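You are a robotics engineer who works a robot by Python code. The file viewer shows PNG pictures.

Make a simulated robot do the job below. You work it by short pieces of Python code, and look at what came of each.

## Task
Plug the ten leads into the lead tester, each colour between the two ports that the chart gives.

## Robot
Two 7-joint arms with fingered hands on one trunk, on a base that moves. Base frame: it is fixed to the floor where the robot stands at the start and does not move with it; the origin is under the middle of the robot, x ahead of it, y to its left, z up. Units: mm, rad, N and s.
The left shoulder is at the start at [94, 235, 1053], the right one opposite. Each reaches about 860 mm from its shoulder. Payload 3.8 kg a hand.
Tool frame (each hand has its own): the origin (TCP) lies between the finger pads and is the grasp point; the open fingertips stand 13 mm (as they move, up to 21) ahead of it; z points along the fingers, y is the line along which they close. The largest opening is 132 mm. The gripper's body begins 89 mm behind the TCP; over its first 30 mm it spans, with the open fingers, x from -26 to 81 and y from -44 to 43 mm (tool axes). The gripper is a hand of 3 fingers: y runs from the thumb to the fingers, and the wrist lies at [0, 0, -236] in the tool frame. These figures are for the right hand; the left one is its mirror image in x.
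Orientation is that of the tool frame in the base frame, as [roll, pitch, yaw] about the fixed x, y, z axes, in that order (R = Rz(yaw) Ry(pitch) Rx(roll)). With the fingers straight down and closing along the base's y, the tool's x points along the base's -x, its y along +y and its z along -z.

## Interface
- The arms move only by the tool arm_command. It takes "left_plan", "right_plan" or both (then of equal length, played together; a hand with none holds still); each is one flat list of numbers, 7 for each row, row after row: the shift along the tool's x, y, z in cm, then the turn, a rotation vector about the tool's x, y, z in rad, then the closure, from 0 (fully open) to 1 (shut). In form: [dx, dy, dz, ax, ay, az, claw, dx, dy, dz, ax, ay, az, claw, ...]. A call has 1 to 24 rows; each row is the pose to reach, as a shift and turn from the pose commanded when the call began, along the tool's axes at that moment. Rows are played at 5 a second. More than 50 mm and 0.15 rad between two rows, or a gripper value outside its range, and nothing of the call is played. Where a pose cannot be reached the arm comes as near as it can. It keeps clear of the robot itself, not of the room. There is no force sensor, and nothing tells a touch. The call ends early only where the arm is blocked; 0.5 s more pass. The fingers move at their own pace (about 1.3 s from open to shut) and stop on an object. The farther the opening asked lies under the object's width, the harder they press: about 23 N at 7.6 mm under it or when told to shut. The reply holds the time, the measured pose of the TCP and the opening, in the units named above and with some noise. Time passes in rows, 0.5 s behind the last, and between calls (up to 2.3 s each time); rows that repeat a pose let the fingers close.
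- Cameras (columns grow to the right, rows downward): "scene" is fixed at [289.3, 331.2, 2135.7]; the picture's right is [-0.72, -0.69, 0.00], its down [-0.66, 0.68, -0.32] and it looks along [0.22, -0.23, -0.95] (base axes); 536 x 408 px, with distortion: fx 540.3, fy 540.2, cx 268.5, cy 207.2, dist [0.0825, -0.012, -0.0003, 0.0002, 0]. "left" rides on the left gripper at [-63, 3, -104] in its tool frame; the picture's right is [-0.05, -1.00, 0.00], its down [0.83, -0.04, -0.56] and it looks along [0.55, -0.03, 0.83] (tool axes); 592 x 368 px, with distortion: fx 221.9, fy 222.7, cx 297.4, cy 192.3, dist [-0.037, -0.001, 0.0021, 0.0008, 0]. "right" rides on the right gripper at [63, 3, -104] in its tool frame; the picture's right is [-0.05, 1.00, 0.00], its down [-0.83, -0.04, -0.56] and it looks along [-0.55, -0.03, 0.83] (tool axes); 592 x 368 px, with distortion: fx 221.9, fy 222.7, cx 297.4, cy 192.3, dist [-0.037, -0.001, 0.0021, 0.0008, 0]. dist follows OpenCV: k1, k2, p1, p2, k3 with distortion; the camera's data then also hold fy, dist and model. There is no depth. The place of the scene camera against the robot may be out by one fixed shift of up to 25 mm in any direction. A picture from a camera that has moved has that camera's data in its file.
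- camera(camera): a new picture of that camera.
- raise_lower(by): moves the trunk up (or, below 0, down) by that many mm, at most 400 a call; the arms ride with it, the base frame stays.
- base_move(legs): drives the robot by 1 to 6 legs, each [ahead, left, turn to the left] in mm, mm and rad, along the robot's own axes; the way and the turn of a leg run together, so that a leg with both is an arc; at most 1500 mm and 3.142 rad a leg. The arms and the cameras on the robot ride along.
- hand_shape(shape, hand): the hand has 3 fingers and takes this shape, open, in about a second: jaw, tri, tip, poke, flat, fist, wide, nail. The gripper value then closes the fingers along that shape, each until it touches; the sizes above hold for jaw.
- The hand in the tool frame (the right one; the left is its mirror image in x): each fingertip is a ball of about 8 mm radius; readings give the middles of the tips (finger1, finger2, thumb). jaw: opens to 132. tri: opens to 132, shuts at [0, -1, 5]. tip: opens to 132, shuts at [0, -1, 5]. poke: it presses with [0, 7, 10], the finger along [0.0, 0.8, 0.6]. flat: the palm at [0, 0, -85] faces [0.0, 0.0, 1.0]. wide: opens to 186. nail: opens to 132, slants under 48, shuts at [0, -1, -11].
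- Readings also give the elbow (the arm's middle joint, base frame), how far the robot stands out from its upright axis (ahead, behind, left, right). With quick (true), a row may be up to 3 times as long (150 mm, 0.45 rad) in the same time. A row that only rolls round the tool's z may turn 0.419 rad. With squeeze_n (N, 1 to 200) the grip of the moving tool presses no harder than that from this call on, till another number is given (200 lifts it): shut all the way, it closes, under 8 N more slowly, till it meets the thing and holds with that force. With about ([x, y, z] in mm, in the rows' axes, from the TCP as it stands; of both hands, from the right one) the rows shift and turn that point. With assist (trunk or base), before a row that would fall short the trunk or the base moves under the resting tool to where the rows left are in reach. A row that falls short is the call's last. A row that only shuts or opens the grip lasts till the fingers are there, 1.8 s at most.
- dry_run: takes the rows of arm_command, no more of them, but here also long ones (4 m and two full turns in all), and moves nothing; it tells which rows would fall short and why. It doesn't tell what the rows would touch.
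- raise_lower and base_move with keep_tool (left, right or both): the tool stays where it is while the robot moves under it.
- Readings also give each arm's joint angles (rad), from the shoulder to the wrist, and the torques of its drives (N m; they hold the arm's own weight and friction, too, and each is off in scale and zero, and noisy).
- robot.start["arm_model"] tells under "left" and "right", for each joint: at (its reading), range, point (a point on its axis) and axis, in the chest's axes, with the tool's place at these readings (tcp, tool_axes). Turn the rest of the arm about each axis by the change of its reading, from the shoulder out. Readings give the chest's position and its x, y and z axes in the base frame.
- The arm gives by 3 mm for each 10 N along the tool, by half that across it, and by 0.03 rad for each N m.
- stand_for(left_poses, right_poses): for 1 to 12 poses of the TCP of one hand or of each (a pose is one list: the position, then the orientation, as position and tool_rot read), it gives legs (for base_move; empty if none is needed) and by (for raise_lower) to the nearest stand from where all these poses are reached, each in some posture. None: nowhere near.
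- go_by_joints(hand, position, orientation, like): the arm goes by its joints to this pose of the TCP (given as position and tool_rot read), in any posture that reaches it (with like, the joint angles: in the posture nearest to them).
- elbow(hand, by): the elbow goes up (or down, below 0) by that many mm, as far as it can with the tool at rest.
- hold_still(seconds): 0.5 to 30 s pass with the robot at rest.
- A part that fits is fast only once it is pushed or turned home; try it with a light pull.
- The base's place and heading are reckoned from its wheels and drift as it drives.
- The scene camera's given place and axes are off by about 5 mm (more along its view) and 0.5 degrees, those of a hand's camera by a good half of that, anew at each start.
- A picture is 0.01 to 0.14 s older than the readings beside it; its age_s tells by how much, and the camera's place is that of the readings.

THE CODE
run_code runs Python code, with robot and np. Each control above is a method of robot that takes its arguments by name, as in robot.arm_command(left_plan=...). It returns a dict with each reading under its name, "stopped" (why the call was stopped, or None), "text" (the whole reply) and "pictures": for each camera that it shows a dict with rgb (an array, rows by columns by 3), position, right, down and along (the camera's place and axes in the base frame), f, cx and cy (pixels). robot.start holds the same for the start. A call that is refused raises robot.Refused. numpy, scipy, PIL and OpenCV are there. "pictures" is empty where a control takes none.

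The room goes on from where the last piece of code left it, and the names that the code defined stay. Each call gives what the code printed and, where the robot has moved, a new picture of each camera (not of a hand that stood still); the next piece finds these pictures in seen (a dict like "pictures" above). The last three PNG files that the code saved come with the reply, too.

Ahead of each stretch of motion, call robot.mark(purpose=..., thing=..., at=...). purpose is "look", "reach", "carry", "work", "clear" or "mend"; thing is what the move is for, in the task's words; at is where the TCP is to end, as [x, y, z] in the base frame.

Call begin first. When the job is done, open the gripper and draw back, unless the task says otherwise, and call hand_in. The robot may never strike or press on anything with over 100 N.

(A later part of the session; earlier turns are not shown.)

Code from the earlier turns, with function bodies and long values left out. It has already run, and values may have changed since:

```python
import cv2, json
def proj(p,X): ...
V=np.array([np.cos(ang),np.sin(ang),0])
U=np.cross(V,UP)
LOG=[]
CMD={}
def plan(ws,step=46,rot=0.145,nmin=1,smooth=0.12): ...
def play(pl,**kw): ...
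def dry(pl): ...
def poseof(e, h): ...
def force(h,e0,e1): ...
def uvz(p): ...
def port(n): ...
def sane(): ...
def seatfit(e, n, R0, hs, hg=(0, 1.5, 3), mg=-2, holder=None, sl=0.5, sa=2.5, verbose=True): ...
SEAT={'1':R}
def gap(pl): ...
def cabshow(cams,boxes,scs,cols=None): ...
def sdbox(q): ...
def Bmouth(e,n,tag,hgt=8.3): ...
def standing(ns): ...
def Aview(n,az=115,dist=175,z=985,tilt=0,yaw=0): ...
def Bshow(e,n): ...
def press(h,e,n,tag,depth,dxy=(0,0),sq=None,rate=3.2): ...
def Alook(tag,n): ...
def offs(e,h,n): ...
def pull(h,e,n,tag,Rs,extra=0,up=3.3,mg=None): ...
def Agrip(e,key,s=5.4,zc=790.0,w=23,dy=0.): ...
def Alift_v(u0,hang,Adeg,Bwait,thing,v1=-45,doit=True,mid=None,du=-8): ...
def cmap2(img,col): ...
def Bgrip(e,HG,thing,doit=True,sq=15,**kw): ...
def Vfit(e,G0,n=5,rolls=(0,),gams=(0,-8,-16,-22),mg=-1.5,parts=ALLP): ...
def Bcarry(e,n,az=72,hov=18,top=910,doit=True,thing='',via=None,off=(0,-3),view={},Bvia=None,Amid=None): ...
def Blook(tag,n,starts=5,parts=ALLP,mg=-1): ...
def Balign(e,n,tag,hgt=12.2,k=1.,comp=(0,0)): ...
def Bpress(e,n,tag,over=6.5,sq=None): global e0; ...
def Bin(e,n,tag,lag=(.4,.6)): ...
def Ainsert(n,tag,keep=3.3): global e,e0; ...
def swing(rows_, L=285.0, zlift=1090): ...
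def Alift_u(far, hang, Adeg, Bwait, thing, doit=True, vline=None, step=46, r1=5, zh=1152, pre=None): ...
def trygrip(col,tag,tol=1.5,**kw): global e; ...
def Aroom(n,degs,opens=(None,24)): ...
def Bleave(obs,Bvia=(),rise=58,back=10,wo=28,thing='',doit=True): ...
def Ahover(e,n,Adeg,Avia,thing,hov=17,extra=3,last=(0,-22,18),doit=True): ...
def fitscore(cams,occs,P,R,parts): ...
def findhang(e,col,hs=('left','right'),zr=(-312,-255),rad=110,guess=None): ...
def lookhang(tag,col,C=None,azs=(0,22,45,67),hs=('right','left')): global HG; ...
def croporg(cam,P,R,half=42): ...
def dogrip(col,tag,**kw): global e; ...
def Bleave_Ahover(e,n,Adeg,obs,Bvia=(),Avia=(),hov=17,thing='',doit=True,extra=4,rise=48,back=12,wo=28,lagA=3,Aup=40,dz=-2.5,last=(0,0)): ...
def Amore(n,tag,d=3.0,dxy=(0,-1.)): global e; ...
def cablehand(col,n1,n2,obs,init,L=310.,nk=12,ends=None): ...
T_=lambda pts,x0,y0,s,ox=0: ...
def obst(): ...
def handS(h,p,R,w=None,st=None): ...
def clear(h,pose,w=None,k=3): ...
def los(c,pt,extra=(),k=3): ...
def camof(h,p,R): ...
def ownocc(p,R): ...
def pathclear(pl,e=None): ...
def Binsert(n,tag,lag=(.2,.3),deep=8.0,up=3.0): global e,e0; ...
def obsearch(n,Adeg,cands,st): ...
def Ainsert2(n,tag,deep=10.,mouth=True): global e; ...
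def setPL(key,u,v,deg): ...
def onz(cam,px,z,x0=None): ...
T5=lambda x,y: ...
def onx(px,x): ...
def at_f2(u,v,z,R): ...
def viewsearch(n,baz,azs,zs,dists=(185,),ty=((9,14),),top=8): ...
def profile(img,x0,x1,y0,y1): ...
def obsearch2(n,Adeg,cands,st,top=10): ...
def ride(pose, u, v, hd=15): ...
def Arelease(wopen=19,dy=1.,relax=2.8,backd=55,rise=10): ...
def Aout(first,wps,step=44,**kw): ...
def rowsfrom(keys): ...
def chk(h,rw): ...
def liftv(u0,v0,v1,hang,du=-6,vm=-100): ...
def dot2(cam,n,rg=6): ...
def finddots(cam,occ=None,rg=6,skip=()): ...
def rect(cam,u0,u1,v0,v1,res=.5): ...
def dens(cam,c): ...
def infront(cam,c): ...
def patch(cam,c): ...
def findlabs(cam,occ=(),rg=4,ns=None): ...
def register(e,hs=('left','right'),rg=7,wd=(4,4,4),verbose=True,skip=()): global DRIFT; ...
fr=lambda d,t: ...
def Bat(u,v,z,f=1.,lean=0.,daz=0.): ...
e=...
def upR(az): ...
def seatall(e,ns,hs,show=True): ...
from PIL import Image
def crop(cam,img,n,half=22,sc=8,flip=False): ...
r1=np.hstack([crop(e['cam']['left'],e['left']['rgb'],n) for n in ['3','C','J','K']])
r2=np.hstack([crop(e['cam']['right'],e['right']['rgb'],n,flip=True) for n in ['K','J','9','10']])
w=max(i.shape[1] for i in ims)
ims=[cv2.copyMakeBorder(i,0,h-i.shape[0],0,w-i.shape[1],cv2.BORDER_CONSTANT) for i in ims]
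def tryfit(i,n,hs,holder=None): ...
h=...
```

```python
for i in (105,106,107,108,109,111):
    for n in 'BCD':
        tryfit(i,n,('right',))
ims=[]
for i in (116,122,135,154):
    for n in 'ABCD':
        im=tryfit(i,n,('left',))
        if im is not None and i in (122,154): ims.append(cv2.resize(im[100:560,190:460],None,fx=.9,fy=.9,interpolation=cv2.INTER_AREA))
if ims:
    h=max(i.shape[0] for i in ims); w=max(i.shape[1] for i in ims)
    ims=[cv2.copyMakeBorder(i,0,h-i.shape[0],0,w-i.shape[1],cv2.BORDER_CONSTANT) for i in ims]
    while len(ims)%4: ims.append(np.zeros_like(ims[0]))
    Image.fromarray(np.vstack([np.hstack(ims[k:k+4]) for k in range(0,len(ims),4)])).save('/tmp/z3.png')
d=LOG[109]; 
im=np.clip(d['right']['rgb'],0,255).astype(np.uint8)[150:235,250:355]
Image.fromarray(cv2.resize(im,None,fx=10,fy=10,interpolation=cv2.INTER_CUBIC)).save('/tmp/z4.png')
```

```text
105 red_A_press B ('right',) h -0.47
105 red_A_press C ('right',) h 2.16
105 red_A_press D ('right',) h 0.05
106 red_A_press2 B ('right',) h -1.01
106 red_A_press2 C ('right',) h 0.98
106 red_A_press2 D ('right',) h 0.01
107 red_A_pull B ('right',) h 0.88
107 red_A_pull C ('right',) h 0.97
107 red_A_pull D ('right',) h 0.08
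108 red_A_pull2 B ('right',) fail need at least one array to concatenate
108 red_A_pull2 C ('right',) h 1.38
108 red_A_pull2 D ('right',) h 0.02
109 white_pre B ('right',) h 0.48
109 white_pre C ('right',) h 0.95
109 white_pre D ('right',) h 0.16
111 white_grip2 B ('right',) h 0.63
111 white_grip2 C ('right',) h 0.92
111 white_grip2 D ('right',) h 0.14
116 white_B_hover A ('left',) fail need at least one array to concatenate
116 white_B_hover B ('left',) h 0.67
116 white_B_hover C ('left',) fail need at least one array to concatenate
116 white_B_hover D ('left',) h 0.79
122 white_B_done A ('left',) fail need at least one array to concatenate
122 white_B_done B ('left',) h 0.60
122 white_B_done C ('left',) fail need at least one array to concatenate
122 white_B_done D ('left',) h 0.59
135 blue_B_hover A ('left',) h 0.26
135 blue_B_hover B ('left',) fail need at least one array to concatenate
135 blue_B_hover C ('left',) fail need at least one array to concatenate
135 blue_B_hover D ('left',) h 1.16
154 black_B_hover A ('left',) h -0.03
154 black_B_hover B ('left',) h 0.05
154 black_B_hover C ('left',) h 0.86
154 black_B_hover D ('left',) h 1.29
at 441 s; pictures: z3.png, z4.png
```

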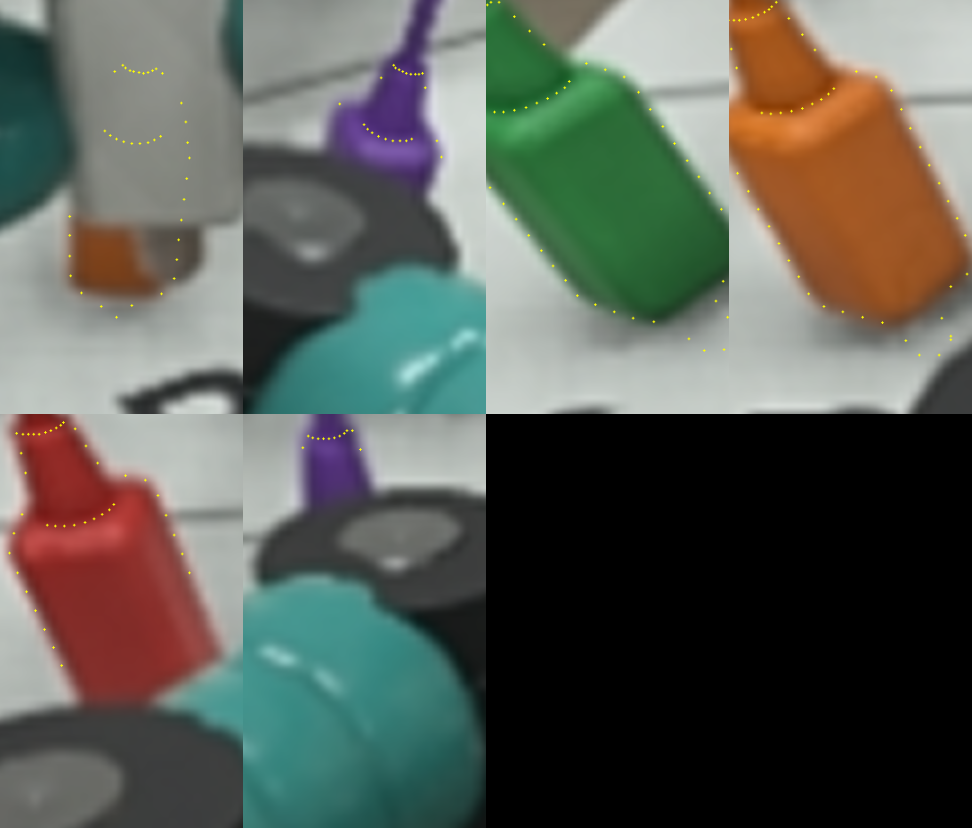

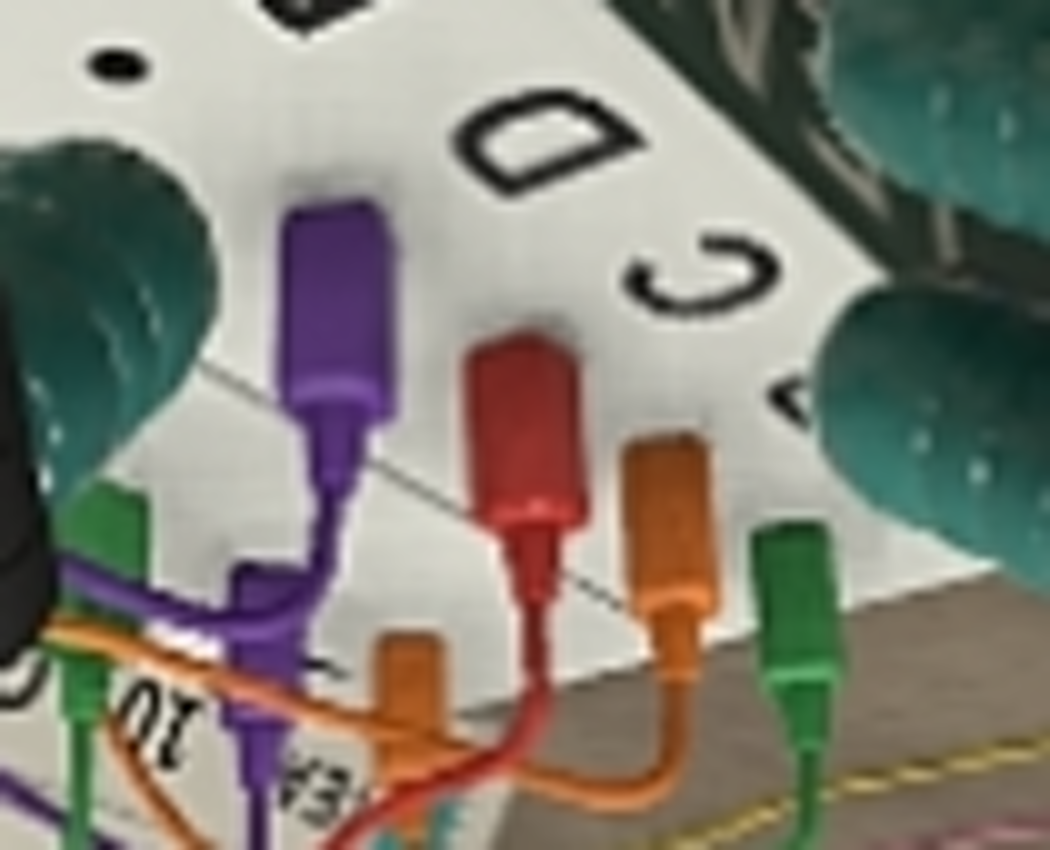

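```python
ref=None
for i,d in enumerate(LOG):
    t=d['tag']
    if any(k in t for k in ('hover','mouth','_al','_in','press','pull')) and i>=60:
        h='left' if '_A_' in t else 'right'
        if 'blue' in t: h='right' if '_A_' in t else 'left'
        if any(k in t for k in ('hover',)): ref=d
        try: F=force(h,ref,d).round(1)
        except Exception as ex: F=str(ex)[:20]
        print(i,t,h,'cmd z %.1f meas %.1f'%(d['cmd'][h][0][2],poseof(d,h)[0][2] if h in d else np.nan),'F',F,'w %.1f'%d['st'][h+'_width'])
```

```text
60 purp_B_hover right cmd z 867.4 meas 866.9 F [0. 0. 0.] w 4.6
61 purp_B_mouth right cmd z 859.4 meas 861.6 F [1.4 0.  2.3] w 4.6
62 purp_B_mouth2 right cmd z 857.4 meas 860.8 F [-2.2  0.1  5.4] w 4.5
63 purp_B_mouth3 right cmd z 863.4 meas 863.2 F [-0.4 -0.5 -0.1] w 3.6
64 purp_B_mouth4 right cmd z 861.4 meas 861.0 F [-0.2 -0.1  2.3] w 3.6
65 purp_B_mouth5 right cmd z 857.9 meas 860.5 F [1.8 0.5 4.6] w 4.2
66 purp_B_mouth6 right cmd z 856.9 meas 861.4 F [3.  1.4 5.3] w 4.3
69 purp_B_in right cmd z 858.8 meas 860.0 F [0.3 0.7 1.3] w 2.0
70 purp_B_press right cmd z 844.8 meas 850.7 F [-0.4  0.6  9.6] w 1.5
71 purp_B_pull right cmd z 854.5 meas 852.5 F [ 0.6  2.1 -2. ] w 1.3
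72 purp_A_hover left cmd z 865.5 meas 865.5 F [0. 0. 0.] w 11.4
73 purp_A_mouth left cmd z 861.3 meas 862.0 F [-2.5  1.5  0.7] w 11.5
74 purp_A_press left cmd z 843.1 meas 849.7 F [-3.   2.6 10.7] w 11.1
75 purp_A_pull left cmd z 852.5 meas 849.7 F [-1.6 -0.8 -3.1] w 11.0
82 green_B_hover right cmd z 872.3 meas 873.0 F [0. 0. 0.] w 4.0
83 green_B_al right cmd z 867.1 meas 866.6 F [-0.2  0.2  0.7] w 4.0
84 green_B_in right cmd z 861.6 meas 863.2 F [-2.3 -1.1  3.5] w 4.0
85 green_B_press right cmd z 847.1 meas 853.2 F [-2.1 -0.7  9. ] w 4.5
86 green_B_pull right cmd z 856.2 meas 854.0 F [-2.8  0.9 -3. ] w 3.9
87 green_A_hover left cmd z 865.6 meas 864.9 F [0. 0. 0.] w 13.4
88 green_A_mouth left cmd z 861.5 meas 861.4 F [ 1.  -1.   0.8] w 13.4
89 green_A_press left cmd z 842.6 meas 848.9 F [-0.6 -0.3 11.5] w 13.4
90 green_A_pull left cmd z 851.8 meas 850.3 F [ 4.  -3.3 -2.1] w 13.3
97 red_B_hover right cmd z 870.2 meas 869.8 F [0. 0. 0.] w 4.3
98 red_B_al right cmd z 863.4 meas 863.1 F [-0.6  0.3  0.4] w 3.7
99 red_B_in right cmd z 857.3 meas 858.8 F [-1.9 -0.2  2.3] w 4.0
100 red_B_press right cmd z 842.3 meas 848.9 F [-2.6 -0.6  9.6] w 4.3
101 red_B_pull right cmd z 851.8 meas 849.4 F [-0.1  1.1 -3.4] w 3.8
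103 red_A_hover left cmd z 866.8 meas 868.6 F [0. 0. 0.] w 12.7
104 red_A_mouth left cmd z 860.5 meas 859.0 F [ 1.4 -0.  -0.9] w 12.3
105 red_A_press left cmd z 844.2 meas 850.1 F [-0.5  1.3  8.9] w 12.2
106 red_A_press2 left cmd z 841.2 meas 849.6 F [-2.8  2.6 13.3] w 12.3
107 red_A_pull left cmd z 852.5 meas 850.3 F [-2.7  0.2 -0.3] w 12.8
108 red_A_pull2 left cmd z 854.3 meas 851.6 F [-1.  -0.1 -4.7] w 12.7
116 white_B_hover right cmd z 871.7 meas 873.2 F [0. 0. 0.] w 5.6
117 white_B_al right cmd z 864.9 meas 866.7 F [ 0.6  0.7 -1. ] w 5.6
118 white_B_in right cmd z 858.7 meas 860.4 F [ 2.   1.9 -0.7] w 5.9
119 white_B_press right cmd z 844.6 meas 852.1 F [1.7 0.1 6.6] w 4.4
120 white_B_pull right cmd z 855.6 meas 854.1 F [ 0.2  1.2 -5.7] w 3.8
121 white_B_press2 right cmd z 843.1 meas 851.1 F [2.4 1.6 5.6] w 4.1
123 white_A_hover left cmd z 865.9 meas 864.3 F [0. 0. 0.] w 11.1
124 white_A_mouth left cmd z 862.9 meas 861.7 F [-1.2  1.9  0. ] w 11.1
125 white_A_press left cmd z 844.0 meas 851.0 F [-1.9  2.9 10.7] w 11.5
126 white_A_press2 left cmd z 841.0 meas 850.1 F [-3.   3.5 13.9] w 11.6
127 white_A_pull left cmd z 853.0 meas 850.4 F [-3.   1.9 -2. ] w 12.2
135 blue_B_hover left cmd z 908.0 meas 906.9 F [0. 0. 0.] w 9.6
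136 blue_B_al left cmd z 908.0 meas 907.2 F [0.9 0.1 0.1] w 9.6
137 blue_B_in left cmd z 908.0 meas 907.1 F [ 2.4 -0.5  0.8] w 9.6
138 blue_B_press left cmd z 908.0 meas 905.6 F [ 1.4 -0.   0.3] w 9.6
139 blue_B_pull left cmd z 908.0 meas 906.9 F [-0.3  0.5 -0.2] w 9.0
141 blue_A_hover right cmd z 896.1 meas 896.3 F [0. 0. 0.] w 35.6
142 blue_A_mouth right cmd z 896.1 meas 896.4 F [-0.   0.  -0.8] w 35.6
143 blue_A_press right cmd z 896.1 meas 896.1 F [-0.  -0.3  0.1] w 35.6
144 blue_A_pull right cmd z 896.1 meas 896.3 F [-0.1  0.2 -0.4] w 35.6
154 black_B_hover right cmd z 872.0 meas 872.1 F [0. 0. 0.] w 6.1
155 black_B_al right cmd z 866.3 meas 866.7 F [-0.5 -0.9  0.9] w 6.1
156 black_B_in right cmd z 859.9 meas 860.7 F [ 0.7 -0.3  1.5] w 6.1
157 black_B_press right cmd z 844.2 meas 851.4 F [ 1.9 -0.9  9.1] w 6.8
158 black_B_pull right cmd z 854.3 meas 853.6 F [-0.3 -0.9 -1.2] w 5.8
159 black_A_hover left cmd z 864.8 meas 865.2 F [0. 0. 0.] w 14.1
160 black_A_mouth left cmd z 857.5 meas 856.5 F [-1.7  0.6  1. ] w 14.1
161 black_A_press left cmd z 839.0 meas 847.6 F [-2.6  2.7 15. ] w 13.0
162 black_A_pull left cmd z 850.4 meas 849.5 F [-3.3 -2.1 -3.4] w 13.1
178 yel_B_hover right cmd z 872.2 meas 872.0 F [0. 0. 0.] w 4.8
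179 yel_B_al right cmd z 864.5 meas 864.7 F [-0.3 -0.4  0.3] w 4.8
180 yel_B_in right cmd z 857.6 meas 858.5 F [ 0.7 -0.8  1.9] w 5.1
181 yel_B_press right cmd z 842.3 meas 850.6 F [ 1.1 -0.3 10.8] w 5.9
182 yel_B_pull right cmd z 853.0 meas 851.7 F [ 3.1  1.2 -2.7] w 5.0
185 yel_A_hover left cmd z 864.6 meas 866.6 F [0. 0. 0.] w 11.2
186 yel_A_mouth left cmd z 858.4 meas 859.3 F [ 2.6 -0.8 -0.5] w 11.2
187 yel_A_press left cmd z 838.2 meas 847.6 F [-0.5  3.  14.1] w 11.0
188 yel_A_pull left cmd z 851.8 meas 850.1 F [-1.   0.4 -5.3] w 11.0
198 pink_B_hover right cmd z 871.8 meas 872.2 F [0. 0. 0.] w 4.2
199 pink_B_al right cmd z 864.3 meas 863.2 F [-0.2  0.6 -0.3] w 4.2
200 pink_B_in right cmd z 859.1 meas 859.0 F [-0.1 -0.3  2.4] w 4.1
201 pink_B_press right cmd z 843.8 meas 849.7 F [-1.5 -1.1 10.5] w 3.9
202 pink_B_pull right cmd z 853.5 meas 852.0 F [-1.6  0.7 -1.8] w 2.8
204 pink_A_hover left cmd z 866.5 meas 866.6 F [0. 0. 0.] w 8.4
205 pink_A_mouth left cmd z 860.6 meas 861.7 F [-0.7  1.1  1. ] w 8.4
206 pink_A_press left cmd z 842.2 meas 851.3 F [-4.9  3.8 17.5] w 9.4
207 pink_A_pull left cmd z 854.8 meas 852.8 F [ 3.3 -1.5 -6.5] w 9.5
at 441 s; pictures: none, as the robot has not moved
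```

```python
p,R=CMD['right']
tgt=p+16*U-35*V+np.array([0,0,65.])
pl=plan({'right':[(tgt,R,0.)]},step=24)
print(len(pl['right']),uvz(p),uvz(tgt)); pathclear(pl); print(gap(pl))
if dry(pl):
    robot.mark(purpose='clear',thing='lead tester',at=[float(x) for x in tgt])
    r=play(pl)
    print(r['stopped'],r['right_width'],r['left_width'],r['right_position'],r['left_position'])
```

```text
6 [484. -64. 864.] [500. -99. 929.]
right 115 123 135 145 148 149
[219. 221. 224. 230. 233. 235.]
dry 6 rows: every row is in reach
right rows 6 err [ 0.  -0.8 -0.7] [ 0. -4.  2.]
None 122.2 132.3 [413.6, -588.3, 928.3] [442.6, -272.1, 879.9]
at 442 s; pictures: scene, right, left
```

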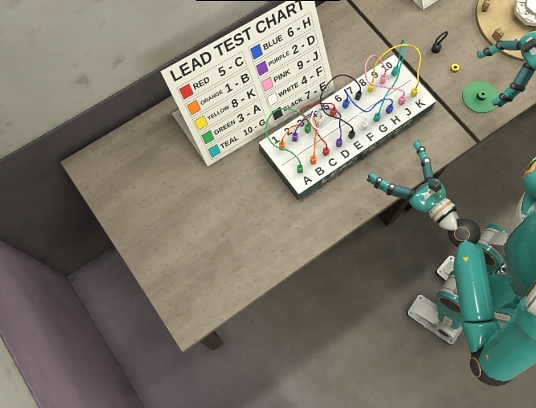

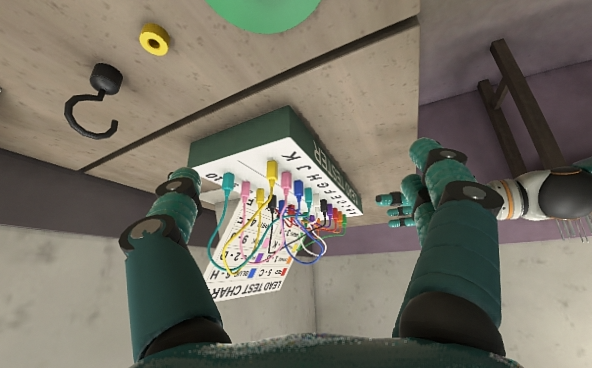

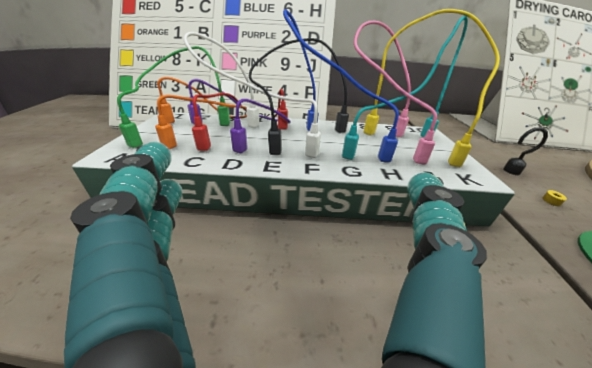

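```python
a=robot.start['pictures']['scene']['rgb']; b=robot.camera(camera='scene')['pictures']['scene']['rgb']
im=np.vstack([a[:260,140:],b[:260,140:]])
Image.fromarray(cv2.resize(im,None,fx=2.6,fy=2.6,interpolation=cv2.INTER_CUBIC)).save('/tmp/cmp.png')
```

```text
at 442 s; pictures: cmp.png
```

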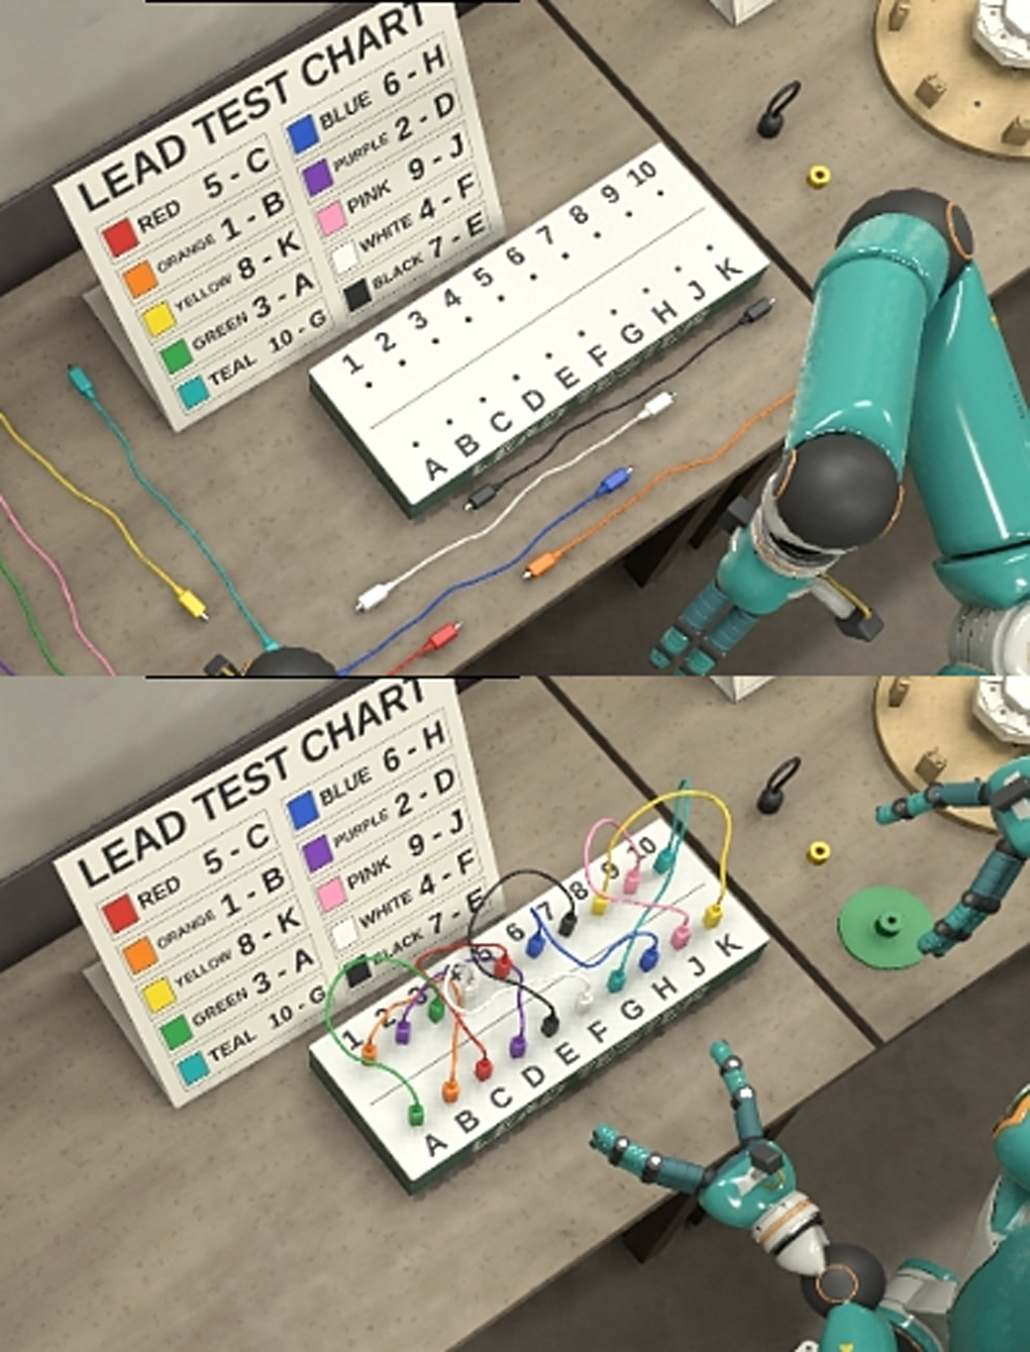

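Request:
hand_in()

```text
Handed in.
```

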